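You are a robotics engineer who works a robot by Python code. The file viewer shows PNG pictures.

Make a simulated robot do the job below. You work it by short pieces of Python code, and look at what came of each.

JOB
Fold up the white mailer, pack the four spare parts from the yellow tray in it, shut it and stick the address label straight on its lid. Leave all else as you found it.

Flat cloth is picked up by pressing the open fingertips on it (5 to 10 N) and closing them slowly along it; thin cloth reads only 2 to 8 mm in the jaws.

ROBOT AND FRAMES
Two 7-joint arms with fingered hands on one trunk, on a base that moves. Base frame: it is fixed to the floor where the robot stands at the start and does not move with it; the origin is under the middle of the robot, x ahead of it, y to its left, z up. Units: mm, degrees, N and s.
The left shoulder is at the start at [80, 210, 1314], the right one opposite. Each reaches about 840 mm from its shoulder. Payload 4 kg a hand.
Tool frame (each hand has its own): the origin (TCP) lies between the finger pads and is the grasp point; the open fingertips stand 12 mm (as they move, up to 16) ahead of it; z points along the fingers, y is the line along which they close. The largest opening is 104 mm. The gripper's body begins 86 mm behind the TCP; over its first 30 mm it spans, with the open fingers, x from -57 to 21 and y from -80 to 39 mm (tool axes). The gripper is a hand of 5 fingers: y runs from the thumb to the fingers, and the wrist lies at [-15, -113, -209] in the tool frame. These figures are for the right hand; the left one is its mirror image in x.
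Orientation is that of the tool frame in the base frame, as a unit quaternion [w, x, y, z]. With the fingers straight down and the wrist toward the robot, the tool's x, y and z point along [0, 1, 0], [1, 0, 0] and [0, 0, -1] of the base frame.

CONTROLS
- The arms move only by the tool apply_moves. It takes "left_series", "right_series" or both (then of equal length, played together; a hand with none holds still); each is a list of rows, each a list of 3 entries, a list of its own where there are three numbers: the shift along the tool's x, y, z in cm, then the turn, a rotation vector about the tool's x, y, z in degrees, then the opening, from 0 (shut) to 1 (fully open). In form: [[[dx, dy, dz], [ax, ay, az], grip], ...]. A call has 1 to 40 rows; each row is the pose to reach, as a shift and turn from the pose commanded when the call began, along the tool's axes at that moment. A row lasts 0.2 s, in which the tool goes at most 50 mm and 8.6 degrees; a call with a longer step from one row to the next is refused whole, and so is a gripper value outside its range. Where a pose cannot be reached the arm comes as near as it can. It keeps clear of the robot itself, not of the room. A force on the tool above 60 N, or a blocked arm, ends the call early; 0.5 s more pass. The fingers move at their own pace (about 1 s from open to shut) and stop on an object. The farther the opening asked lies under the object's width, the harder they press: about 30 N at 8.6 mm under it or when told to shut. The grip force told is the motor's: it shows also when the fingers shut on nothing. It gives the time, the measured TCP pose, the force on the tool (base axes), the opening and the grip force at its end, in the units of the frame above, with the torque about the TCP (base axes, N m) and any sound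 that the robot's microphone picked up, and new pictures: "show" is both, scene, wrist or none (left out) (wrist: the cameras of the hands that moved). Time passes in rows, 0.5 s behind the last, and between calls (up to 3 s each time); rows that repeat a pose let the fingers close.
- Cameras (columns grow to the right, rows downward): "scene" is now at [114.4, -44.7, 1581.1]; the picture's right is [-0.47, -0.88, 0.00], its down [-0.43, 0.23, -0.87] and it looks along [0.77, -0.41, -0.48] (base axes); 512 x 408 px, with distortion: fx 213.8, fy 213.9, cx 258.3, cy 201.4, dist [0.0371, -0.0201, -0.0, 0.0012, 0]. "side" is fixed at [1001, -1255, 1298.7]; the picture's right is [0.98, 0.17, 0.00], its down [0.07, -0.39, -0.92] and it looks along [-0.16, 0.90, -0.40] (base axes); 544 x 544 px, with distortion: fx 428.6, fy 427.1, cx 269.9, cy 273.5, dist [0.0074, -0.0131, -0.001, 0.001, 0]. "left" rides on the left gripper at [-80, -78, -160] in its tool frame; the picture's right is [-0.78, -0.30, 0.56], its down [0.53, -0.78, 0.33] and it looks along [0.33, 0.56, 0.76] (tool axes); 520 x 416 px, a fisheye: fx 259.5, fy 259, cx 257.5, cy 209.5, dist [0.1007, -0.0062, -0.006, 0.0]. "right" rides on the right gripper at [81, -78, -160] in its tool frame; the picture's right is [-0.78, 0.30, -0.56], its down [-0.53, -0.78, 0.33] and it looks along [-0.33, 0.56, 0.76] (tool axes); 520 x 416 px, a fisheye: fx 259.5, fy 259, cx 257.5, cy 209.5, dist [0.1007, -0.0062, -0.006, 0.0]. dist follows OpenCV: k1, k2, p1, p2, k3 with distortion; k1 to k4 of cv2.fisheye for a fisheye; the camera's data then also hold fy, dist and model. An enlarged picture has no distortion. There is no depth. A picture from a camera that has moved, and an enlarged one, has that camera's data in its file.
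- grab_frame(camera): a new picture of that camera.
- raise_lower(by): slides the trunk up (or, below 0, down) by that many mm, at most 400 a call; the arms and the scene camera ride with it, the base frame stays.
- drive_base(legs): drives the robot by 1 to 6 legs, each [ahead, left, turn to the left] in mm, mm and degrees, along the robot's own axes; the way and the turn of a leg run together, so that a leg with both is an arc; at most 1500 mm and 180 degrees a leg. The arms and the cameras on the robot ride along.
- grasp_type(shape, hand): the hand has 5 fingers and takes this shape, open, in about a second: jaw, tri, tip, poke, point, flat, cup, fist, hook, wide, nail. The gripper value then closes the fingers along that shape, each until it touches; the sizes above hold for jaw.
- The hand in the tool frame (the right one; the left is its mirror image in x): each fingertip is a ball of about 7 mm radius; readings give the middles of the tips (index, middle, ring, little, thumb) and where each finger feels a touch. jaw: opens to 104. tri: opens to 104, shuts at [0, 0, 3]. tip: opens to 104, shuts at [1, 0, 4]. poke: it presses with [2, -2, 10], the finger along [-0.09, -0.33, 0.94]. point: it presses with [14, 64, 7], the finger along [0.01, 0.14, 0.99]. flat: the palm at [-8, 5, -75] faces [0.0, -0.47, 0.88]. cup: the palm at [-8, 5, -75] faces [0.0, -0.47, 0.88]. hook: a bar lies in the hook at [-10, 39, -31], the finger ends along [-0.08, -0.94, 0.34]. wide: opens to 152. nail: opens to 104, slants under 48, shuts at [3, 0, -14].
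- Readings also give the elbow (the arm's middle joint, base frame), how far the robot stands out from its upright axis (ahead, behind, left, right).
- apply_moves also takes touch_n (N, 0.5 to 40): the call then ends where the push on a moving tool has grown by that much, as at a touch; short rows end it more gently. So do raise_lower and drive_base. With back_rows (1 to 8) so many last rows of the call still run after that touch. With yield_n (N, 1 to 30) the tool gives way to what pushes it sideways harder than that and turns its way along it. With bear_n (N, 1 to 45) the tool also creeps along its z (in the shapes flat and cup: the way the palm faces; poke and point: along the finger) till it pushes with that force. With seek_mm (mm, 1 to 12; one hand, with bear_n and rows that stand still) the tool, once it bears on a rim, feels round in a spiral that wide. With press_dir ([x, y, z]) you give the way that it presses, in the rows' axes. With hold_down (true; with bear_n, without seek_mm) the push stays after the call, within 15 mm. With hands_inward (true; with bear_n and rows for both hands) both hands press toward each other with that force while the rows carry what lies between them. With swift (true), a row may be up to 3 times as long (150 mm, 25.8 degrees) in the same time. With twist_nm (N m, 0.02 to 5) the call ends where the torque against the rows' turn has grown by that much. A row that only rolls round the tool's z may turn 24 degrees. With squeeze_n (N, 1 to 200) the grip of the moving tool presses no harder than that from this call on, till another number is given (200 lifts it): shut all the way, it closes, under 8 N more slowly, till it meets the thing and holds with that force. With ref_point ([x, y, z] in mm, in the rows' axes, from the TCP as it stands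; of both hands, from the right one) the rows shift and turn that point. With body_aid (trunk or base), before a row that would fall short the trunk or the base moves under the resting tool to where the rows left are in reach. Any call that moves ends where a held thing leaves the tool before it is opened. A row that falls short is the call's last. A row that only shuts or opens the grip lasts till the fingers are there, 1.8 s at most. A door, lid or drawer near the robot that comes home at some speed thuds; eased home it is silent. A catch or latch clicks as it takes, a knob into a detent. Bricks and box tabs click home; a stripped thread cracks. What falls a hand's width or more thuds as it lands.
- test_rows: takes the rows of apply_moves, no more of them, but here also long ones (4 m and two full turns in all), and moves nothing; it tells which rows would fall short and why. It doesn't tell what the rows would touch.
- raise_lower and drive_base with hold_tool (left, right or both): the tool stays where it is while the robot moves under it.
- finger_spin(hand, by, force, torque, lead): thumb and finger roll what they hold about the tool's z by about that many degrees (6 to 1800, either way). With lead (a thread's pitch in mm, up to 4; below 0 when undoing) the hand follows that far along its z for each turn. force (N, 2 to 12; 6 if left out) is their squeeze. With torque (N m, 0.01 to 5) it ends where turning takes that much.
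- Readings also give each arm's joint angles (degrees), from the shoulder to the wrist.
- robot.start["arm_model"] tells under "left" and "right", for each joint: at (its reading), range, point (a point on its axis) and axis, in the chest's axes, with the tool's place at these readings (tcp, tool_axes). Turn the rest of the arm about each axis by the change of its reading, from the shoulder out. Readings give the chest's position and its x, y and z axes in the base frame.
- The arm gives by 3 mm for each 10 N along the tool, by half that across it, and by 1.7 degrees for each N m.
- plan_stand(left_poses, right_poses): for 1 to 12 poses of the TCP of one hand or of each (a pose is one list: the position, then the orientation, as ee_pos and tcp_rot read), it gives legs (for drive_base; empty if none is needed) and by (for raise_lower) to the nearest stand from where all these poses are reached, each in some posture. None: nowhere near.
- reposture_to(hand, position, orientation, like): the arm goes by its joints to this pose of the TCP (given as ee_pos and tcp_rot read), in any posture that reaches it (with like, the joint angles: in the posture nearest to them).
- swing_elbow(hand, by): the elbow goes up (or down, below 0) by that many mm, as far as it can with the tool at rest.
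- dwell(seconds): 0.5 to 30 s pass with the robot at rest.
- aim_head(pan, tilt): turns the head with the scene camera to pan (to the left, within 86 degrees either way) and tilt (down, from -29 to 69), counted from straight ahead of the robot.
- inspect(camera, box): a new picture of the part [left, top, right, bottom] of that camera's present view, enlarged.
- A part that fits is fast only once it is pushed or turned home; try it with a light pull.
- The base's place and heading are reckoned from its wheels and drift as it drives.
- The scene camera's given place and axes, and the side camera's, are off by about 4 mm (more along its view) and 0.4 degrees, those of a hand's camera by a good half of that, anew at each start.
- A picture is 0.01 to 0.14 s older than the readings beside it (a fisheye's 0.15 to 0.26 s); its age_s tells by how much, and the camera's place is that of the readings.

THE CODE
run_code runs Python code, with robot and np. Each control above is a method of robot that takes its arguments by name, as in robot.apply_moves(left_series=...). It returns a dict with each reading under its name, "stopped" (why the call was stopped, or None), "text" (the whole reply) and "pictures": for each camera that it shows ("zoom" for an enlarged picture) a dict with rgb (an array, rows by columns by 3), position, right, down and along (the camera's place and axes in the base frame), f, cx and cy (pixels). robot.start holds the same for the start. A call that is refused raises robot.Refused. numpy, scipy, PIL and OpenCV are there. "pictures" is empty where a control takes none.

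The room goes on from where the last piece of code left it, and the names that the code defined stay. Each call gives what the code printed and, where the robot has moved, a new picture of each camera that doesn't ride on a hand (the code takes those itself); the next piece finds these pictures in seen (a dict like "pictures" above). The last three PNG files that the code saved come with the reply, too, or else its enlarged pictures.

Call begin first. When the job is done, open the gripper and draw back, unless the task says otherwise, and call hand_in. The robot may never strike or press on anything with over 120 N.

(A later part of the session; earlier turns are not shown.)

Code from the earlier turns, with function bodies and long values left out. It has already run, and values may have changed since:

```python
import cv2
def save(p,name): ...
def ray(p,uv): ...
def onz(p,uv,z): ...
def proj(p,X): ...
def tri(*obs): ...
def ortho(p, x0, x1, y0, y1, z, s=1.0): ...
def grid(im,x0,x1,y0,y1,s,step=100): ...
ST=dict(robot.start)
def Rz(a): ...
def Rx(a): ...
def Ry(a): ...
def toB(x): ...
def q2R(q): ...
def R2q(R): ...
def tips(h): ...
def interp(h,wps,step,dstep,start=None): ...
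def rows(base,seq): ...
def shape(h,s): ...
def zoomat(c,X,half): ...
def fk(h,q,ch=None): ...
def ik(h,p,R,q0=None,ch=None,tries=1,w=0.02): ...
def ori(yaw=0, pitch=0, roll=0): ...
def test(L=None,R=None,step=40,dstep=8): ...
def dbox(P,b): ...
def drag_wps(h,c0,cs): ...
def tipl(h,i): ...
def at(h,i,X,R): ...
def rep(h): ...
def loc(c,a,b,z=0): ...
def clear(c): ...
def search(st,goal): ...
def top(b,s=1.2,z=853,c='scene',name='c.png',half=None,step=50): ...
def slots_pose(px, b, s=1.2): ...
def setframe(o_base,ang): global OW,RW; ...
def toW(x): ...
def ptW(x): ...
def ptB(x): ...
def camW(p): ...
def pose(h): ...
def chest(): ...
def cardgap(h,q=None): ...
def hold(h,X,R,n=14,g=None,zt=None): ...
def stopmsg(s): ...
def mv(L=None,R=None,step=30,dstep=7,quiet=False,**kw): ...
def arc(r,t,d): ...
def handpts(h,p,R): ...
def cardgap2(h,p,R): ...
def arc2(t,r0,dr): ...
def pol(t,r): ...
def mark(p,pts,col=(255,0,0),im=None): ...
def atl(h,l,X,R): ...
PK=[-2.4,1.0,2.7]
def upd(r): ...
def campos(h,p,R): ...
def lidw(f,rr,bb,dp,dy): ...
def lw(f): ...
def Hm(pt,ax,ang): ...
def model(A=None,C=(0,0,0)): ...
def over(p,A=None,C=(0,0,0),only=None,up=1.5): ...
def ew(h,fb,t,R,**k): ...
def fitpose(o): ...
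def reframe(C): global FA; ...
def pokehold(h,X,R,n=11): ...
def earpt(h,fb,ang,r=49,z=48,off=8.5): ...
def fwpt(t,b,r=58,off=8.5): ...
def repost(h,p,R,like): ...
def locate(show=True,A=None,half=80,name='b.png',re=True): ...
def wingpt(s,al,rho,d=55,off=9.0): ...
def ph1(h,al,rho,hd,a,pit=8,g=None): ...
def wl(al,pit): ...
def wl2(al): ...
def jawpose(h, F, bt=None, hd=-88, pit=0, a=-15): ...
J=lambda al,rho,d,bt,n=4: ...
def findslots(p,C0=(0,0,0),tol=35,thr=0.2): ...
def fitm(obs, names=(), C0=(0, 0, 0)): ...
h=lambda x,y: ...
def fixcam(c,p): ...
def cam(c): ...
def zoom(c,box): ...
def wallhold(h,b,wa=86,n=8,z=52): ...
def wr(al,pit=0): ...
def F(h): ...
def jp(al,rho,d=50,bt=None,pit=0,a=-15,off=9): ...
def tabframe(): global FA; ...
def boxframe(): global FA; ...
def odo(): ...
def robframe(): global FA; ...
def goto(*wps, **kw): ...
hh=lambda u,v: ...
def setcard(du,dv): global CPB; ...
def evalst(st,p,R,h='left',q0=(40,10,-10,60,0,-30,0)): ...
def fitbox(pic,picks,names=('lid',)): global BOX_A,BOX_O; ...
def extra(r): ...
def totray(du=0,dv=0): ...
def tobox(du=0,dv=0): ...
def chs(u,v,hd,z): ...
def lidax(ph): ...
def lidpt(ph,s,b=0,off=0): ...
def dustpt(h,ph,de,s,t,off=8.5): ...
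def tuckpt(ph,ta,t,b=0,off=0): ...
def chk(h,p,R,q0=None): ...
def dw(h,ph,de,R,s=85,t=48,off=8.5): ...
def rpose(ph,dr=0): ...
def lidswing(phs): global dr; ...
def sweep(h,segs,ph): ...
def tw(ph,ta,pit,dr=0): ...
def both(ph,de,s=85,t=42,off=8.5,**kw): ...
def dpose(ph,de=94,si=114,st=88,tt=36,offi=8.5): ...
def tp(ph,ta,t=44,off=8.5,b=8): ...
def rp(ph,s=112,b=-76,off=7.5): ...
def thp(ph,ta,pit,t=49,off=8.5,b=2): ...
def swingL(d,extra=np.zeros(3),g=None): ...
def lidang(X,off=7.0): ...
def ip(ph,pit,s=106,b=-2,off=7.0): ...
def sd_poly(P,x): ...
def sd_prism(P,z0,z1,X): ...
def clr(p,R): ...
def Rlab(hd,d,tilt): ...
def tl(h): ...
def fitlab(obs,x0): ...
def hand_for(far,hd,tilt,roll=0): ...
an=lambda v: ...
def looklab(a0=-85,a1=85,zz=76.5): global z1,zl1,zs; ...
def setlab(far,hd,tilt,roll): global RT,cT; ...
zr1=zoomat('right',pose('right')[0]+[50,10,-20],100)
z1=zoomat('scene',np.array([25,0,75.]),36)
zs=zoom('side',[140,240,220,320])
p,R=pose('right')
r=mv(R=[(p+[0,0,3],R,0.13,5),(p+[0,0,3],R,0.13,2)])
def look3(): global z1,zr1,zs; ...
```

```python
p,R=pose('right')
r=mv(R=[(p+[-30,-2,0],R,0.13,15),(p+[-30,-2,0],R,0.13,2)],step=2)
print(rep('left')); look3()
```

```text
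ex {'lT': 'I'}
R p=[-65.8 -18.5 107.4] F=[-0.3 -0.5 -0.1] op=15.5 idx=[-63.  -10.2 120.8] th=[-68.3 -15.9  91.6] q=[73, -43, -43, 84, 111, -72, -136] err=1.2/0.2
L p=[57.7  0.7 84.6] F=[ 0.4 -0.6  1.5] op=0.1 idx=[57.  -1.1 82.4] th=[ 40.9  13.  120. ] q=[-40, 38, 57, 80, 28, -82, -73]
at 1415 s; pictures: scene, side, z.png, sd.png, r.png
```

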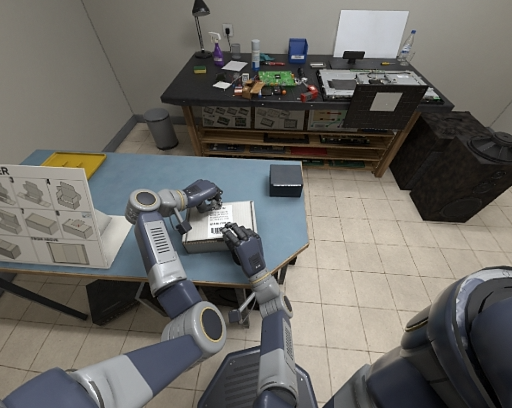

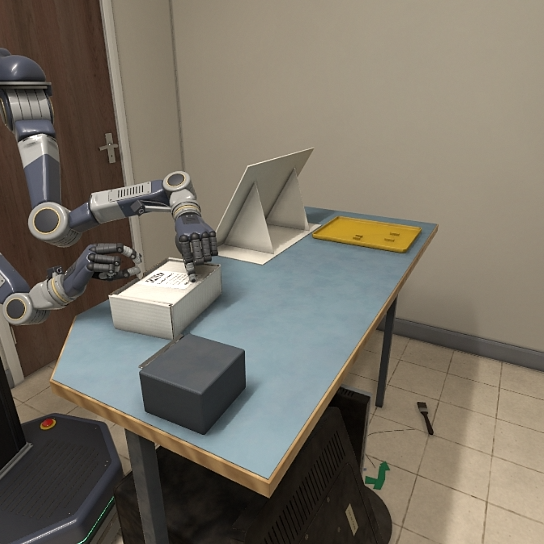

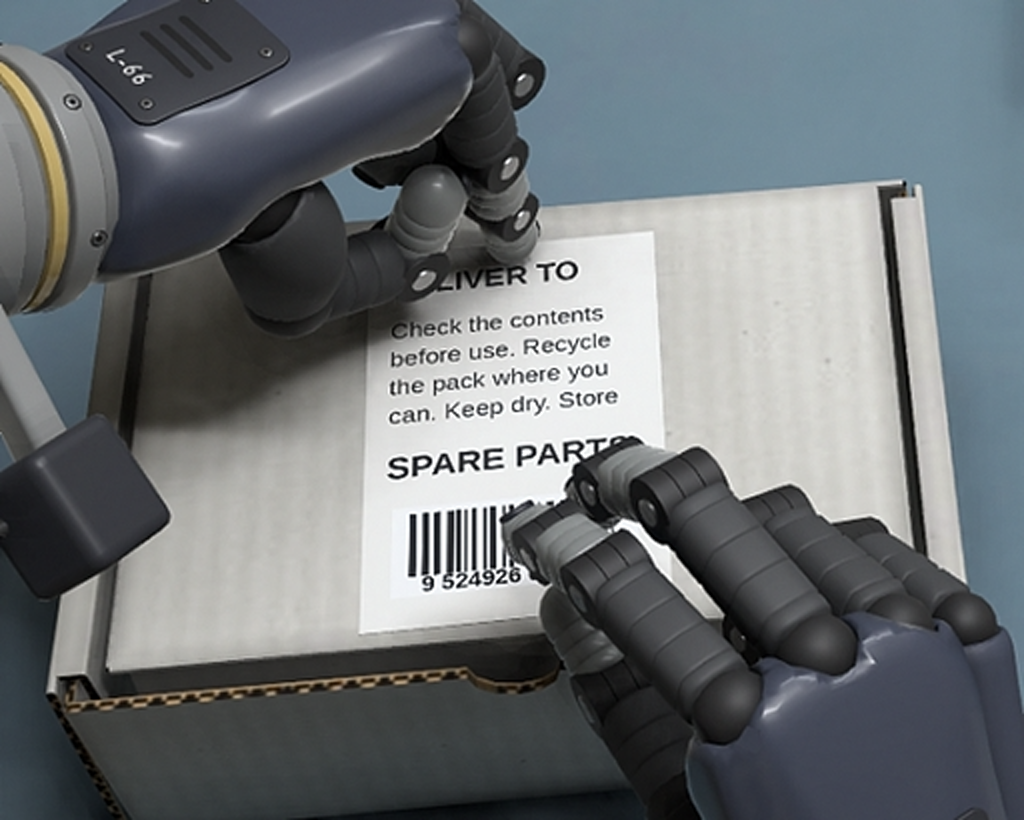

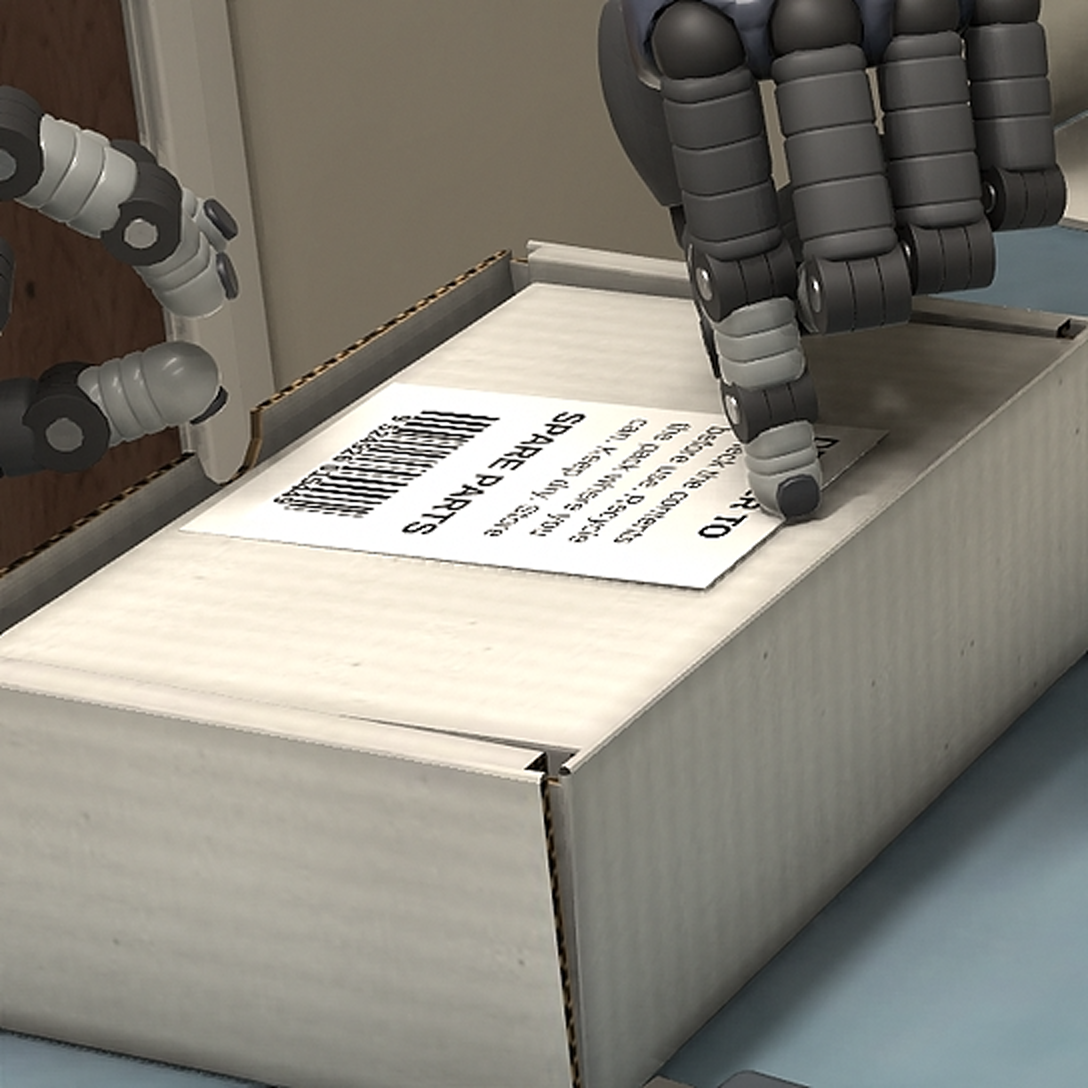

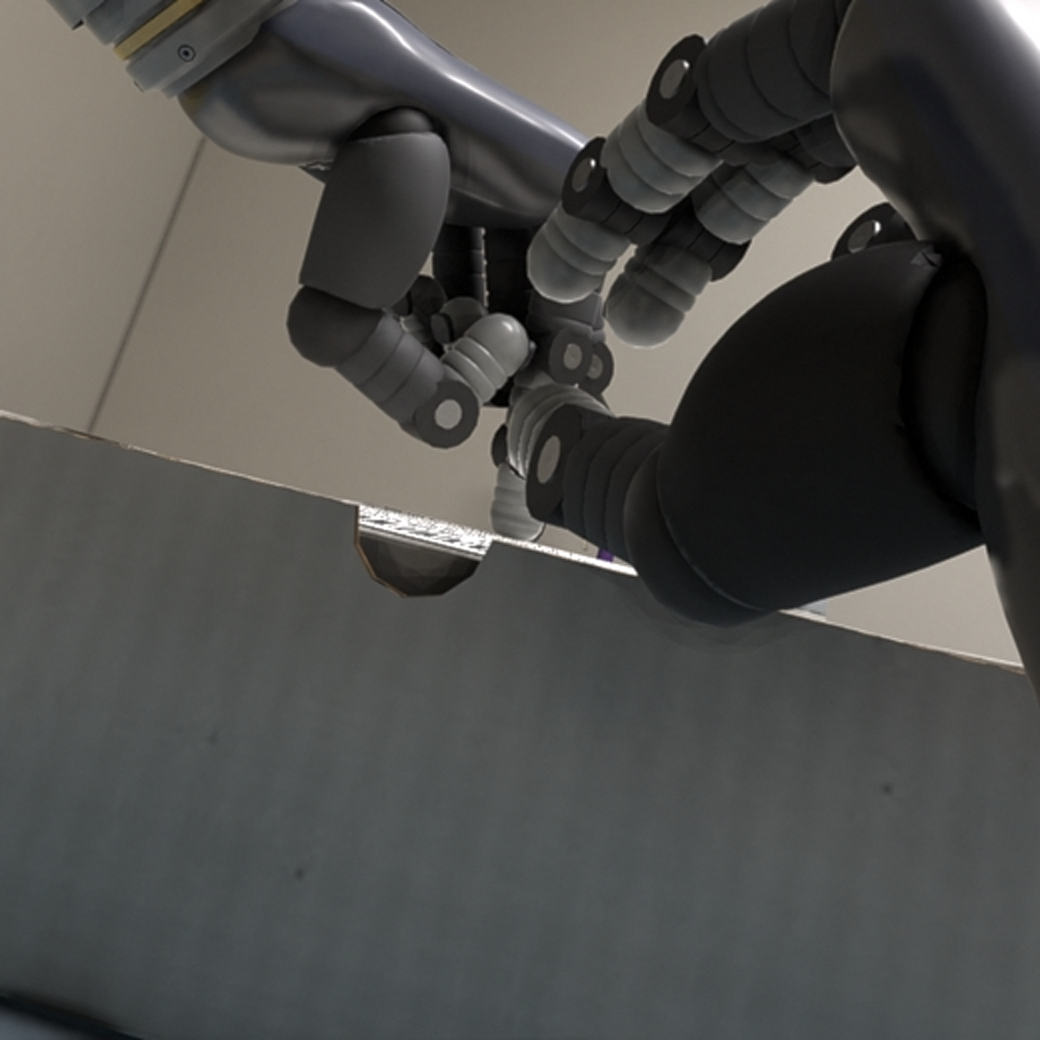

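```python
p,R=pose('right')
r=mv(R=[(p+[0,-10,35],R,0.13,3),(np.array([-40,-170,170.]),ori(25,55),0.3,1)],step=15,dstep=5)
def top(zz=74.5,s=5):
    global z1
    z1=zoomat('scene',np.array([5,0,75.]),44)
    save(grid(ortho(z1,-85,85,-115,110,zz,s),-85,85,-115,110,s,20),'o.png')
top(); zs=zoom('side',[120,245,220,335]); save(cv2.resize(zs['rgb'],None,fx=2,fy=2,interpolation=cv2.INTER_CUBIC),'sd.png'); save(cv2.resize(z1['rgb'],None,fx=2,fy=2,interpolation=cv2.INTER_CUBIC),'z.png')
```

```text
ex {'lT': 'I'}
R p=[ -40.2 -169.8  170. ] F=[ 0.5  0.6 -0.4] op=30.1 idx=[ -29.  -154.6  186.6] th=[ -50.1 -174.4  149.3] q=[77, -34, -42, 121, 68, -63, -86] err=0.3/0.2
at 1418 s; pictures: scene, side, o.png, sd.png, z.png
```

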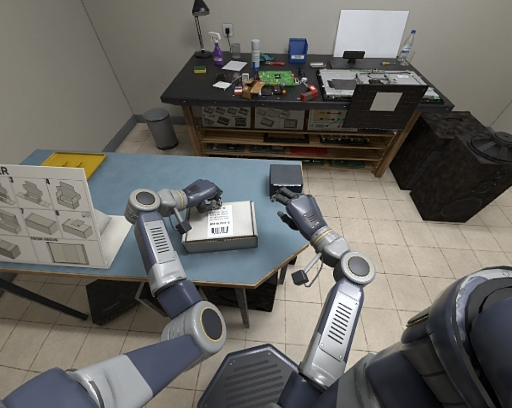

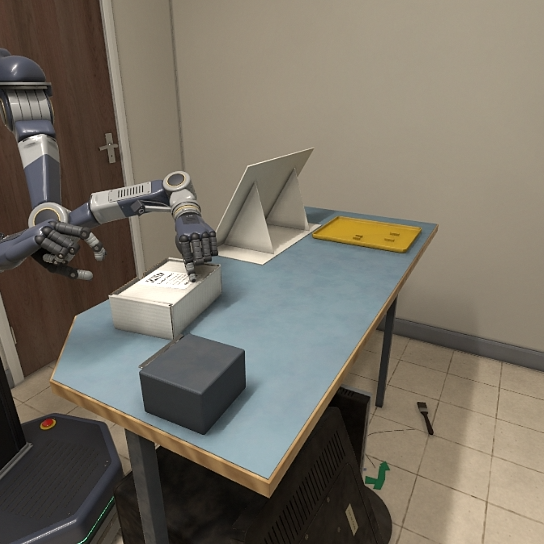

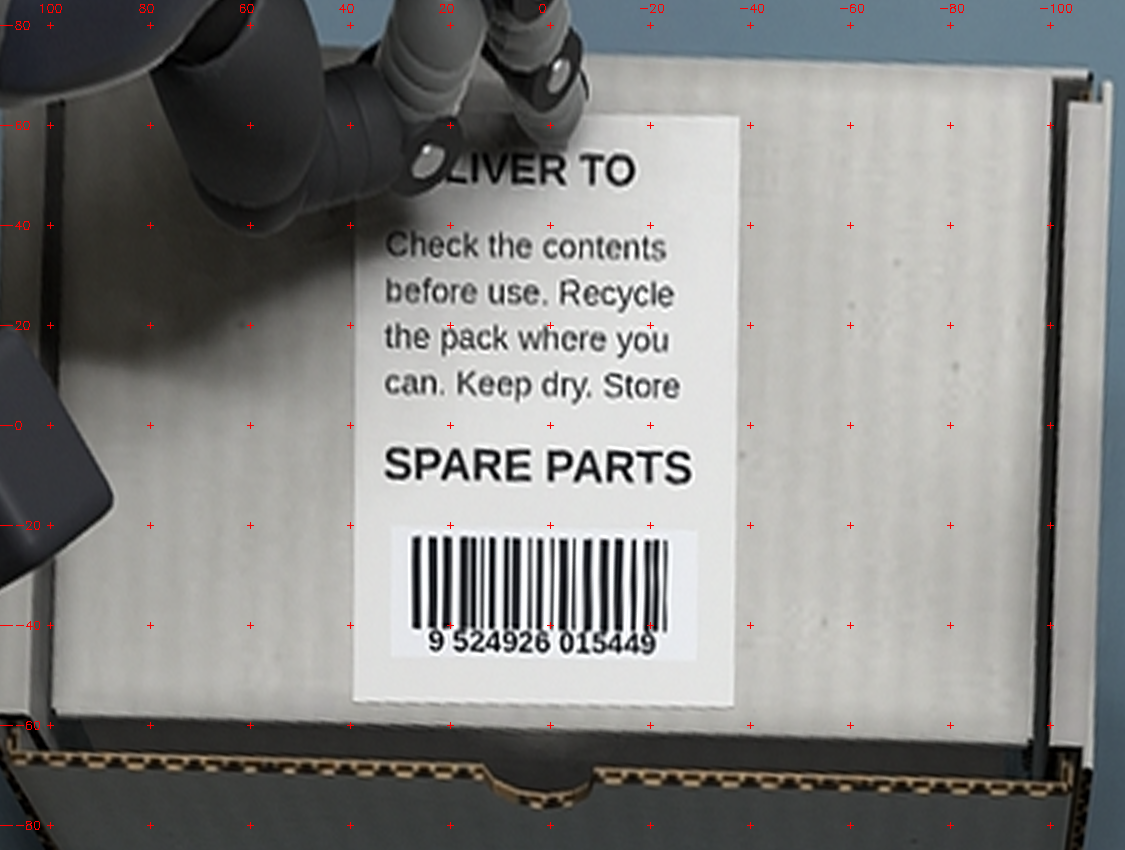

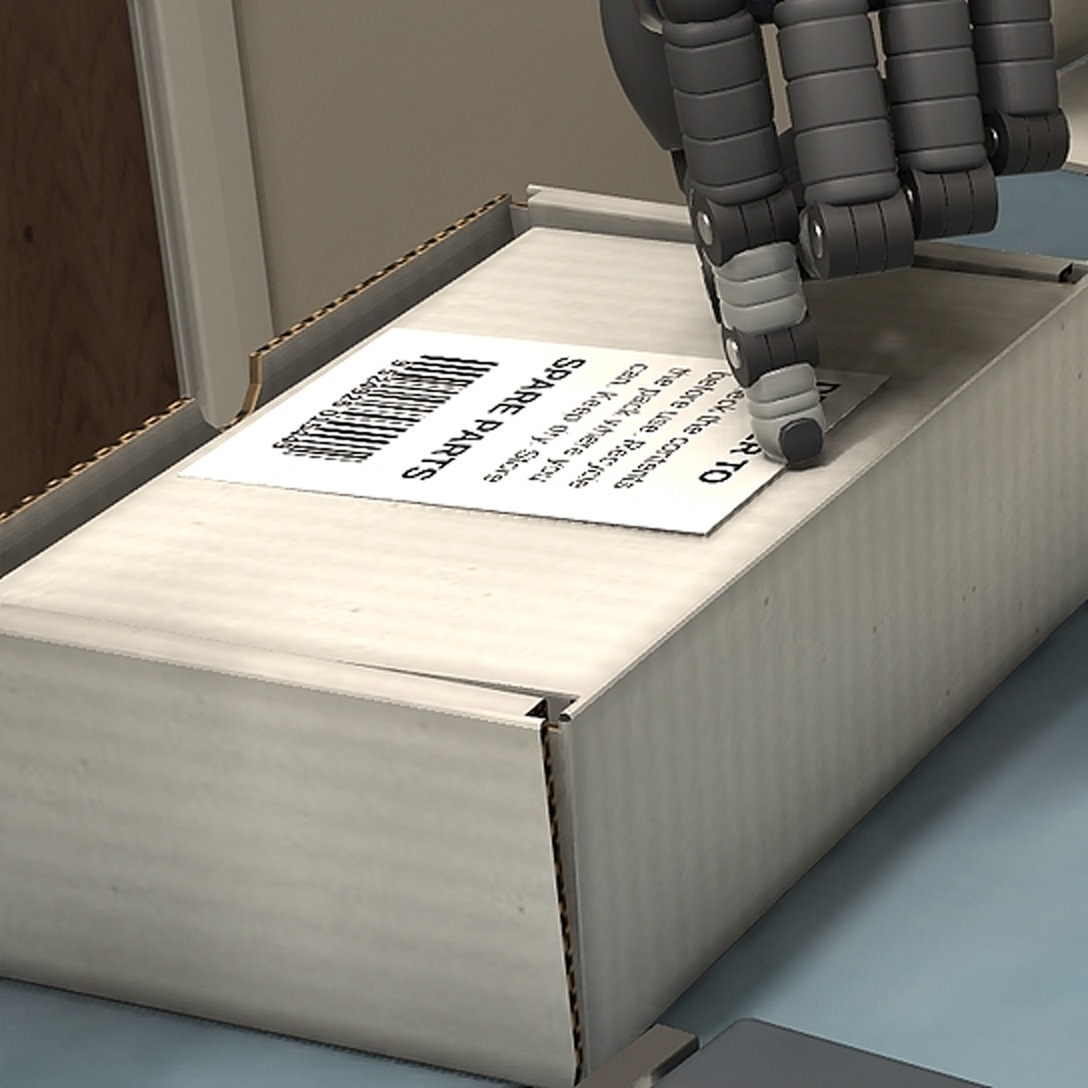

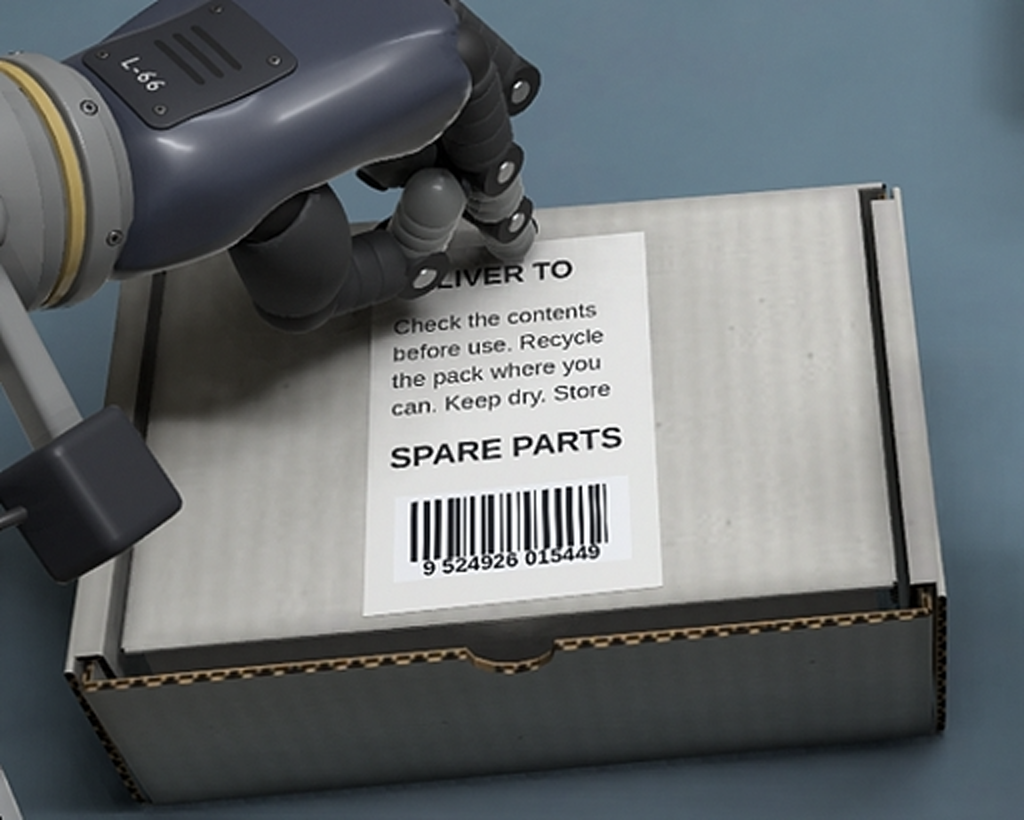

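```python
RP2=ori(-40,30)
for X in ((-45,30,80),(-45,-28,80),(52,30,84),(52,-28,84)): chk('left',*atl('left',PK,X,RP2),ST['left_joint angles'])
def lidz(a): return 75.4-(58-a)*0.035
def press(a,b,N,n=9,up=8):
    z=lidz(a)+7
    p,R=pose('left'); tip=p+R@np.array(PK)
    mv(L=[(*atl('left',PK,(tip[0],tip[1],max(tip[2]+4,z+up)),R),None,2),(*atl('left',PK,(a,b,z+up),RP2),None,1)],step=15,quiet=True)
    r=mv(L=[(*atl('left',PK,(a,b,z-7),RP2),None,1)],step=1.5,touch_n=1.5,quiet=True)
    p,R=pose('left'); z0=(p+R@np.array(PK))[2]
    r=mv(L=[(p,R,None,n)],bear_n=N,press_dir=list(R.T@np.array([0,0,-1.])),quiet=True)
    p,R=pose('left'); t=p+R@np.array(PK)
    print('press',a,b,'touch z',round(z0,1),'end',t.round(1),'F',toW(r['left_contact_force']),r['stopped'],[l for l in r['text'].split('\n') if 'sound' in l or 'heard' in l])
    return z0-t[2]
press(42,0,6); press(5,0,5)
look3()
```

```text
left [-45.  33.  82.] e 0.0 q [-47, -1, 47, 109, 49, -59, -50] mar 38 card [434, 245, 240] 188.0 elb [-470.  158.   96.]
left [-45. -25.  82.] e 0.0 q [-54, -1, 41, 108, 38, -51, -39] mar 39 card [430, 285, 284] 232.0 elb [-467.  161.   96.]
left [52. 33. 86.] e 0.0 q [-47, 30, 65, 90, 33, -72, -68] mar 43 card [418, 184, 184] 131.0 elb [-353.   45.  132.]
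left [ 52. -25.  86.] e 0.0 q [-56, 30, 64, 89, 30, -64, -63] mar 51 card [438, 232, 232] 179.0 elb [-372.   33.  131.]
press 42 0 touch z 82.0 end [42.3  0.1 81.3] F [0.2 0.8 6.5] None []
press 5 0 touch z 80.5 end [ 5.   1.2 79.5] F [ 0.7 -0.1  5. ] None []
at 1429 s; pictures: scene, side, z.png, sd.png, r.png
```

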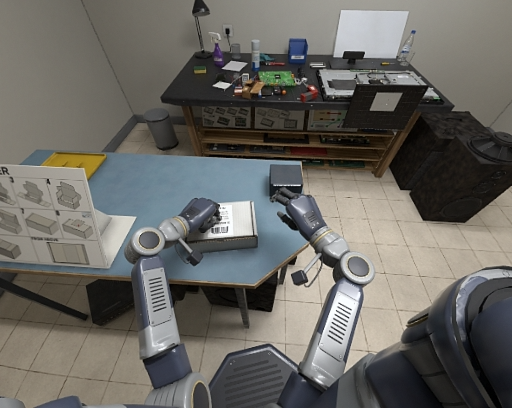

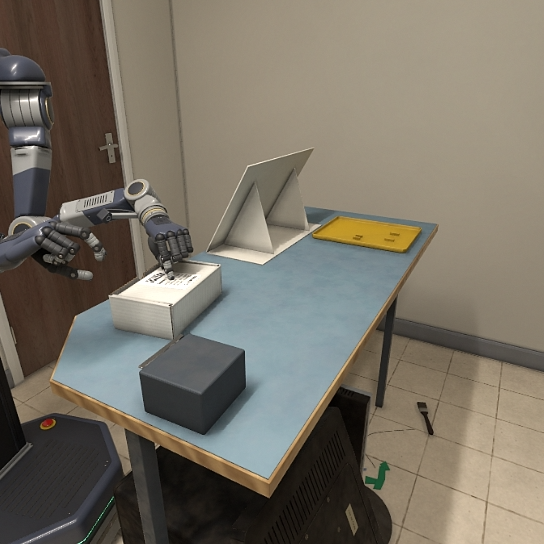

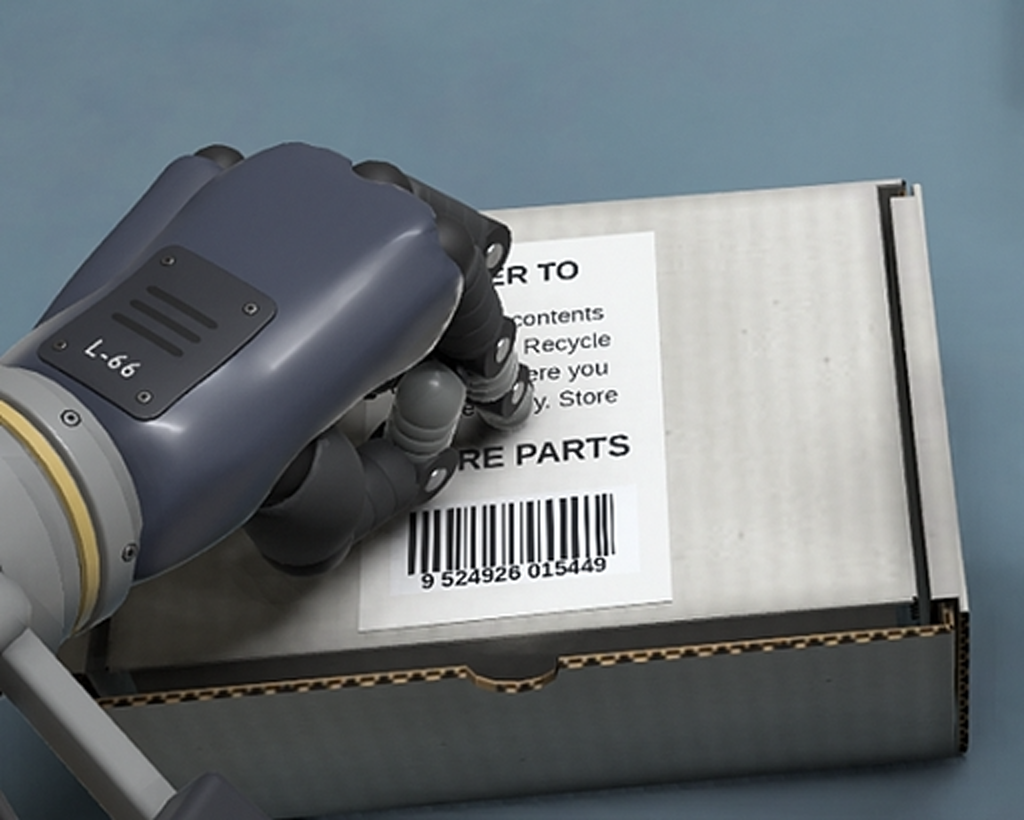

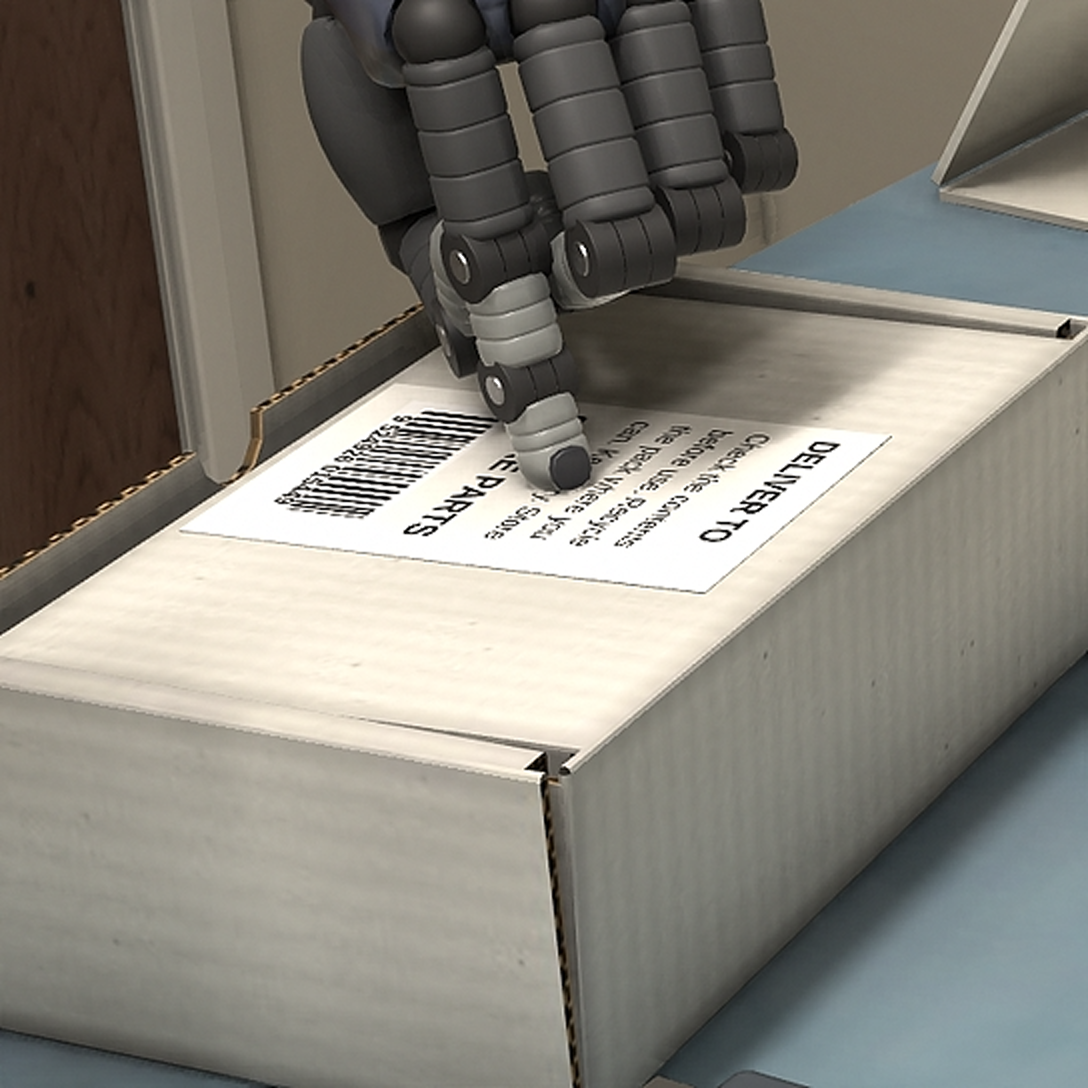

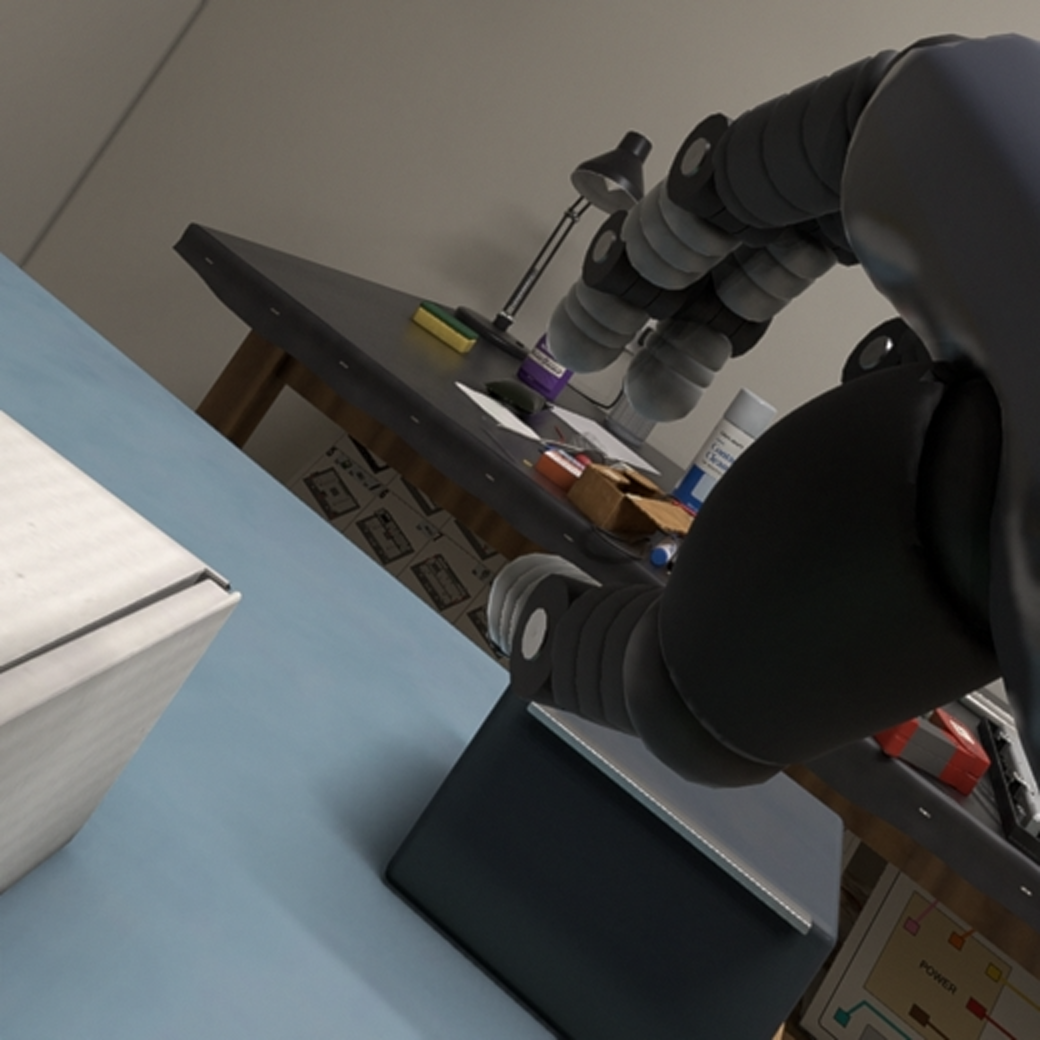

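```python
seq=[(3,1),(20,28),(51,28),(51,1),(51,-26),(20,-26),(22,1),(-13,-26),(-16,1),(-13,28),(-44,28),(-44,1),(-44,-26)]
for a,b in seq:
    d=press(a,b,9,n=10)
    if d>4.5: print('sank',d); break
p,R=pose('left')
mv(L=[(p+[0,0,25],R,None,3),(*atl('left',PK,(-30,110,160),ori(-35,25)),None,1)],step=18)
top(); zs=zoom('side',[100,245,230,345]); save(cv2.resize(zs['rgb'],None,fx=2,fy=2,interpolation=cv2.INTER_CUBIC),'sd.png'); save(cv2.resize(z1['rgb'],None,fx=2,fy=2,interpolation=cv2.INTER_CUBIC),'z.png')
```

```text
press 3 1 touch z 80.7 end [ 3.   1.5 80. ] F [ 0.7 -0.5  9.3] None []
press 20 28 touch z 80.9 end [22.2 27.1 80.2] F [ 1.4 -0.2  7.3] None []
press 51 28 touch z 82.9 end [48.3 29.9 80.6] F [-3.3  2.3  8.2] None []
L p=[50.5  2.  86. ] F=[-0.9 -0.5 -0.4] op=0.1 idx=[51.3 -0.7 84.4] th=[ 30.1  12.2 120.4] q=[-50, 28, 60, 90, 32, -68, -63] err=6.4/0.8
press 51 1 touch z 82.3 end [50.7  1.3 80.2] F [-1.5  2.1  7.8] None []
press 51 -26 touch z 80.7 end [ 51.7 -27.1  81.2] F [-1.9  0.1  9. ] None []
press 20 -26 touch z 80.4 end [ 19.1 -25.   79.8] F [-1.5  1.   8.3] None []
press 22 1 touch z 81.2 end [22.7  0.6 79.5] F [-0.7  1.5  8.2] None []
press -13 -26 touch z 80.8 end [-13.6 -26.4  78.9] F [-1.8  2.4  9. ] None []
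press -16 1 touch z 80.0 end [-16.3   0.8  77.4] F [ 0.5 -0.1  8.6] None []
press -13 28 touch z 80.4 end [-13.1  26.9  79.7] F [-1.1 -1.1  9.2] None []
L p=[-42.8  32.4  82.2] F=[ 0.3  0.6 -0.6] op=0.1 idx=[-42.9  27.9  79.9] th=[-64.2  42.2 117.1] q=[-58, 0, 58, 108, 47, -60, -50] err=6.7/0.8
press -44 28 touch z 78.0 end [-45.   28.7  76.2] F [-0.8  0.3  8.8] None []
press -44 1 touch z 79.2 end [-43.9   2.3  77.9] F [-1.3  0.9 10.5] None []
L p=[-42.9 -25.5  82.7] F=[-0.5 -0.3 -0.3] op=0.1 idx=[-45.8 -27.   80.2] th=[-65.5 -15.7 116.9] q=[-63, 1, 50, 108, 37, -52, -39] err=6.7/0.8
press -44 -26 touch z 79.5 end [-43.3 -27.5  77.7] F [-2.5  1.6  9.1] None []
L p=[-28.5 114.4 156.4] F=[0.5 0.  0.5] op=0.1 idx=[-27.5 112.1 154.4] th=[-47.4 120.7 193. ] q=[-35, 24, 56, 113, 33, -94, -52] err=6.0/0.9
at 1498 s; pictures: scene, side, o.png, sd.png, z.png
```

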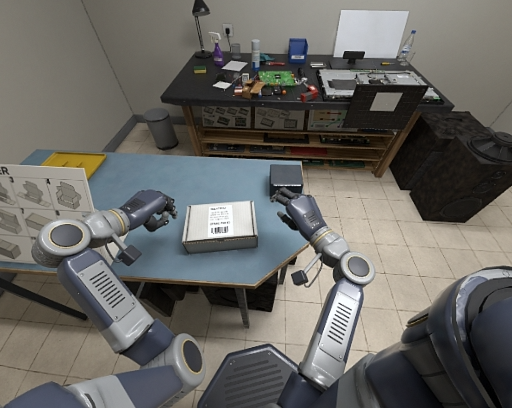

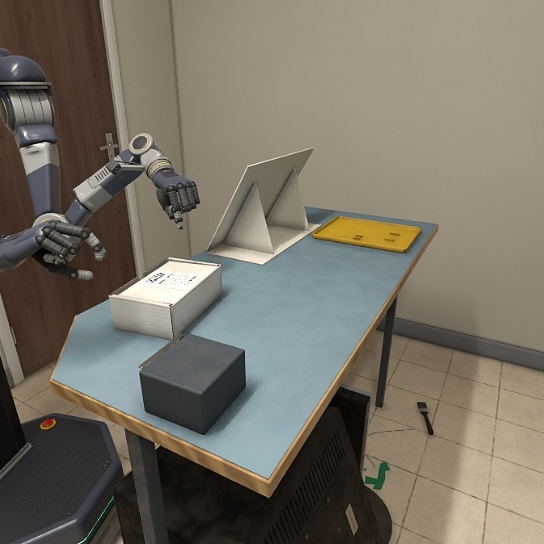

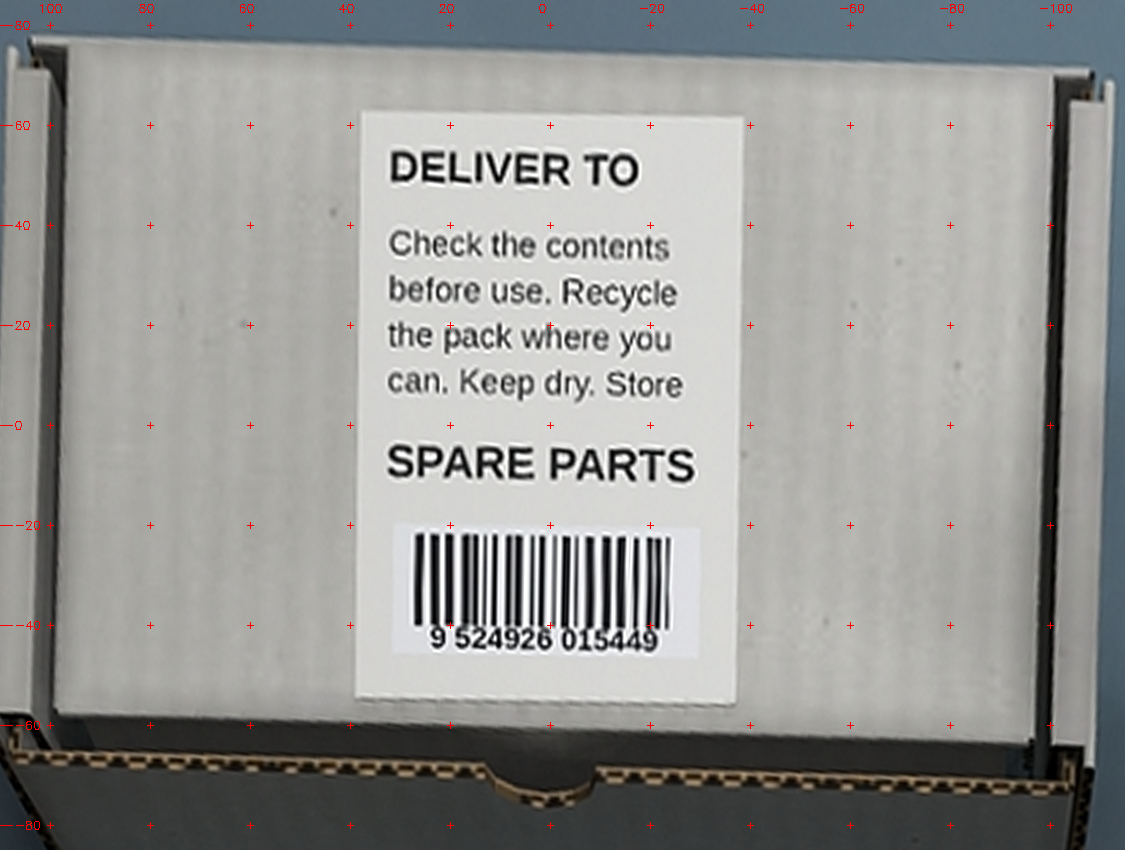

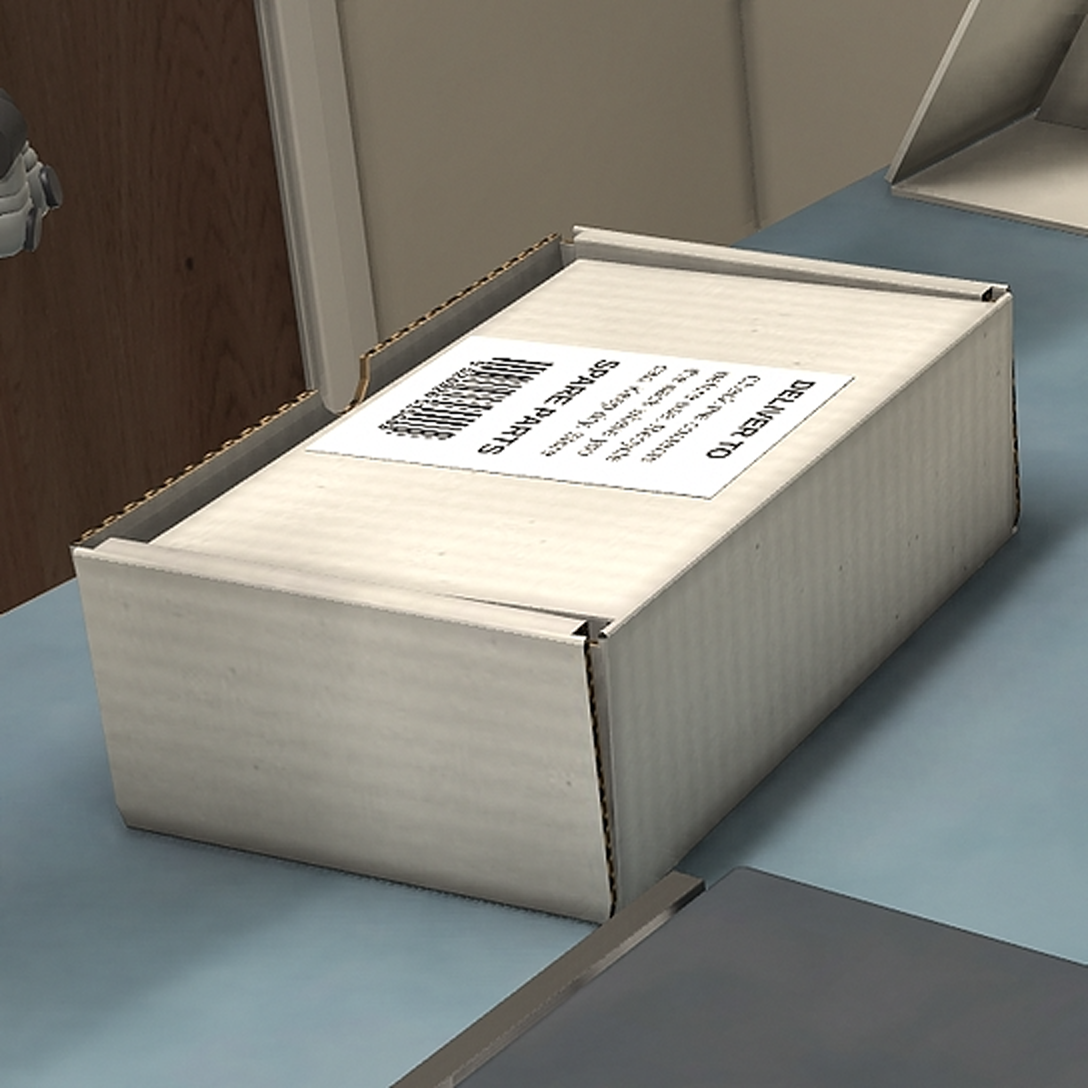

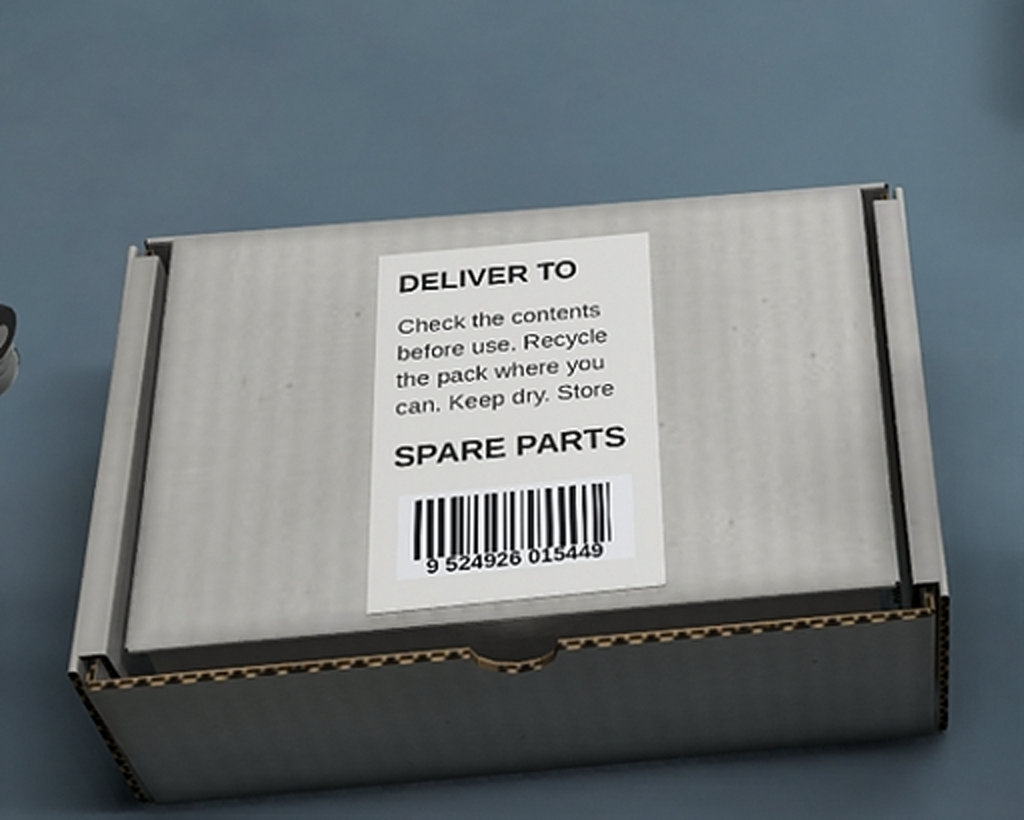

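```python
o_before=ortho(z1,-85,85,-115,110,74.5,5)
RP2=ori(-30,40)
mv(L=[(*atl('left',PK,(-10,0,115),RP2),None,1),(*atl('left',PK,(-10,0,92),RP2),None,3)],step=18,quiet=True)
press(-10,0,4,n=6)
p,R=pose('left')
r=mv(L=[(p+[12,0,0],R,None,8),(p+[12,0,0],R,None,2)],bear_n=4,press_dir=list(R.T@np.array([0,0,-1.])))
print(toW(r['left_contact_force']), r.get('left_touch'))
p,R=pose('left')
mv(L=[(p+[0,0,25],R,None,3),(*atl('left',PK,(-30,110,160),ori(-35,25)),None,1)],step=18,quiet=True)
top(); o_after=ortho(z1,-85,85,-115,110,74.5,5)
def shiftof(a0,a1,b0,b1):
    sl=(slice(int((85-a1)*5),int((85-a0)*5)),slice(int((110-b1)*5),int((110-b0)*5)))
    A=cv2.cvtColor(o_before[sl],cv2.COLOR_RGB2GRAY).astype(np.float32);B=cv2.cvtColor(o_after[sl],cv2.COLOR_RGB2GRAY).astype(np.float32)
    (dx,dy),_=cv2.phaseCorrelate(A,B,cv2.createHanningWindow(A.shape[::-1],cv2.CV_32F)); return round(-dy/5,2),round(-dx/5,2)
print('label',shiftof(-50,60,-36,36),'box FR',shiftof(-84,-45,-114,-70),'box notch',shiftof(-84,-58,-25,25),'box BR',shiftof(50,84,-114,-80))
```

```text
press -10 0 touch z 78.9 end [-9.4 -1.5 79.4] F [2.  0.2 4.1] None []
  ex {'lT': 'I'}
L p=[-0.5  3.3 81.2] F=[-2.2 -1.2  3.2] op=0.1 idx=[ 0.4  0.5 78.9] th=[-27.8  12.6 111.3] q=[-62, -3, 50, 102, 46, -32, -45] err=2.7/0.2
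[-2.2 -1.2  3.2] [[-2.1, -2.8, 7.0], None, None, None, None]
label (-0.09, 0.11) box FR (-0.04, 0.1) box notch (-0.1, 0.22) box BR (-0.1, 0.01)
at 1510 s; pictures: scene, side, o.png
```

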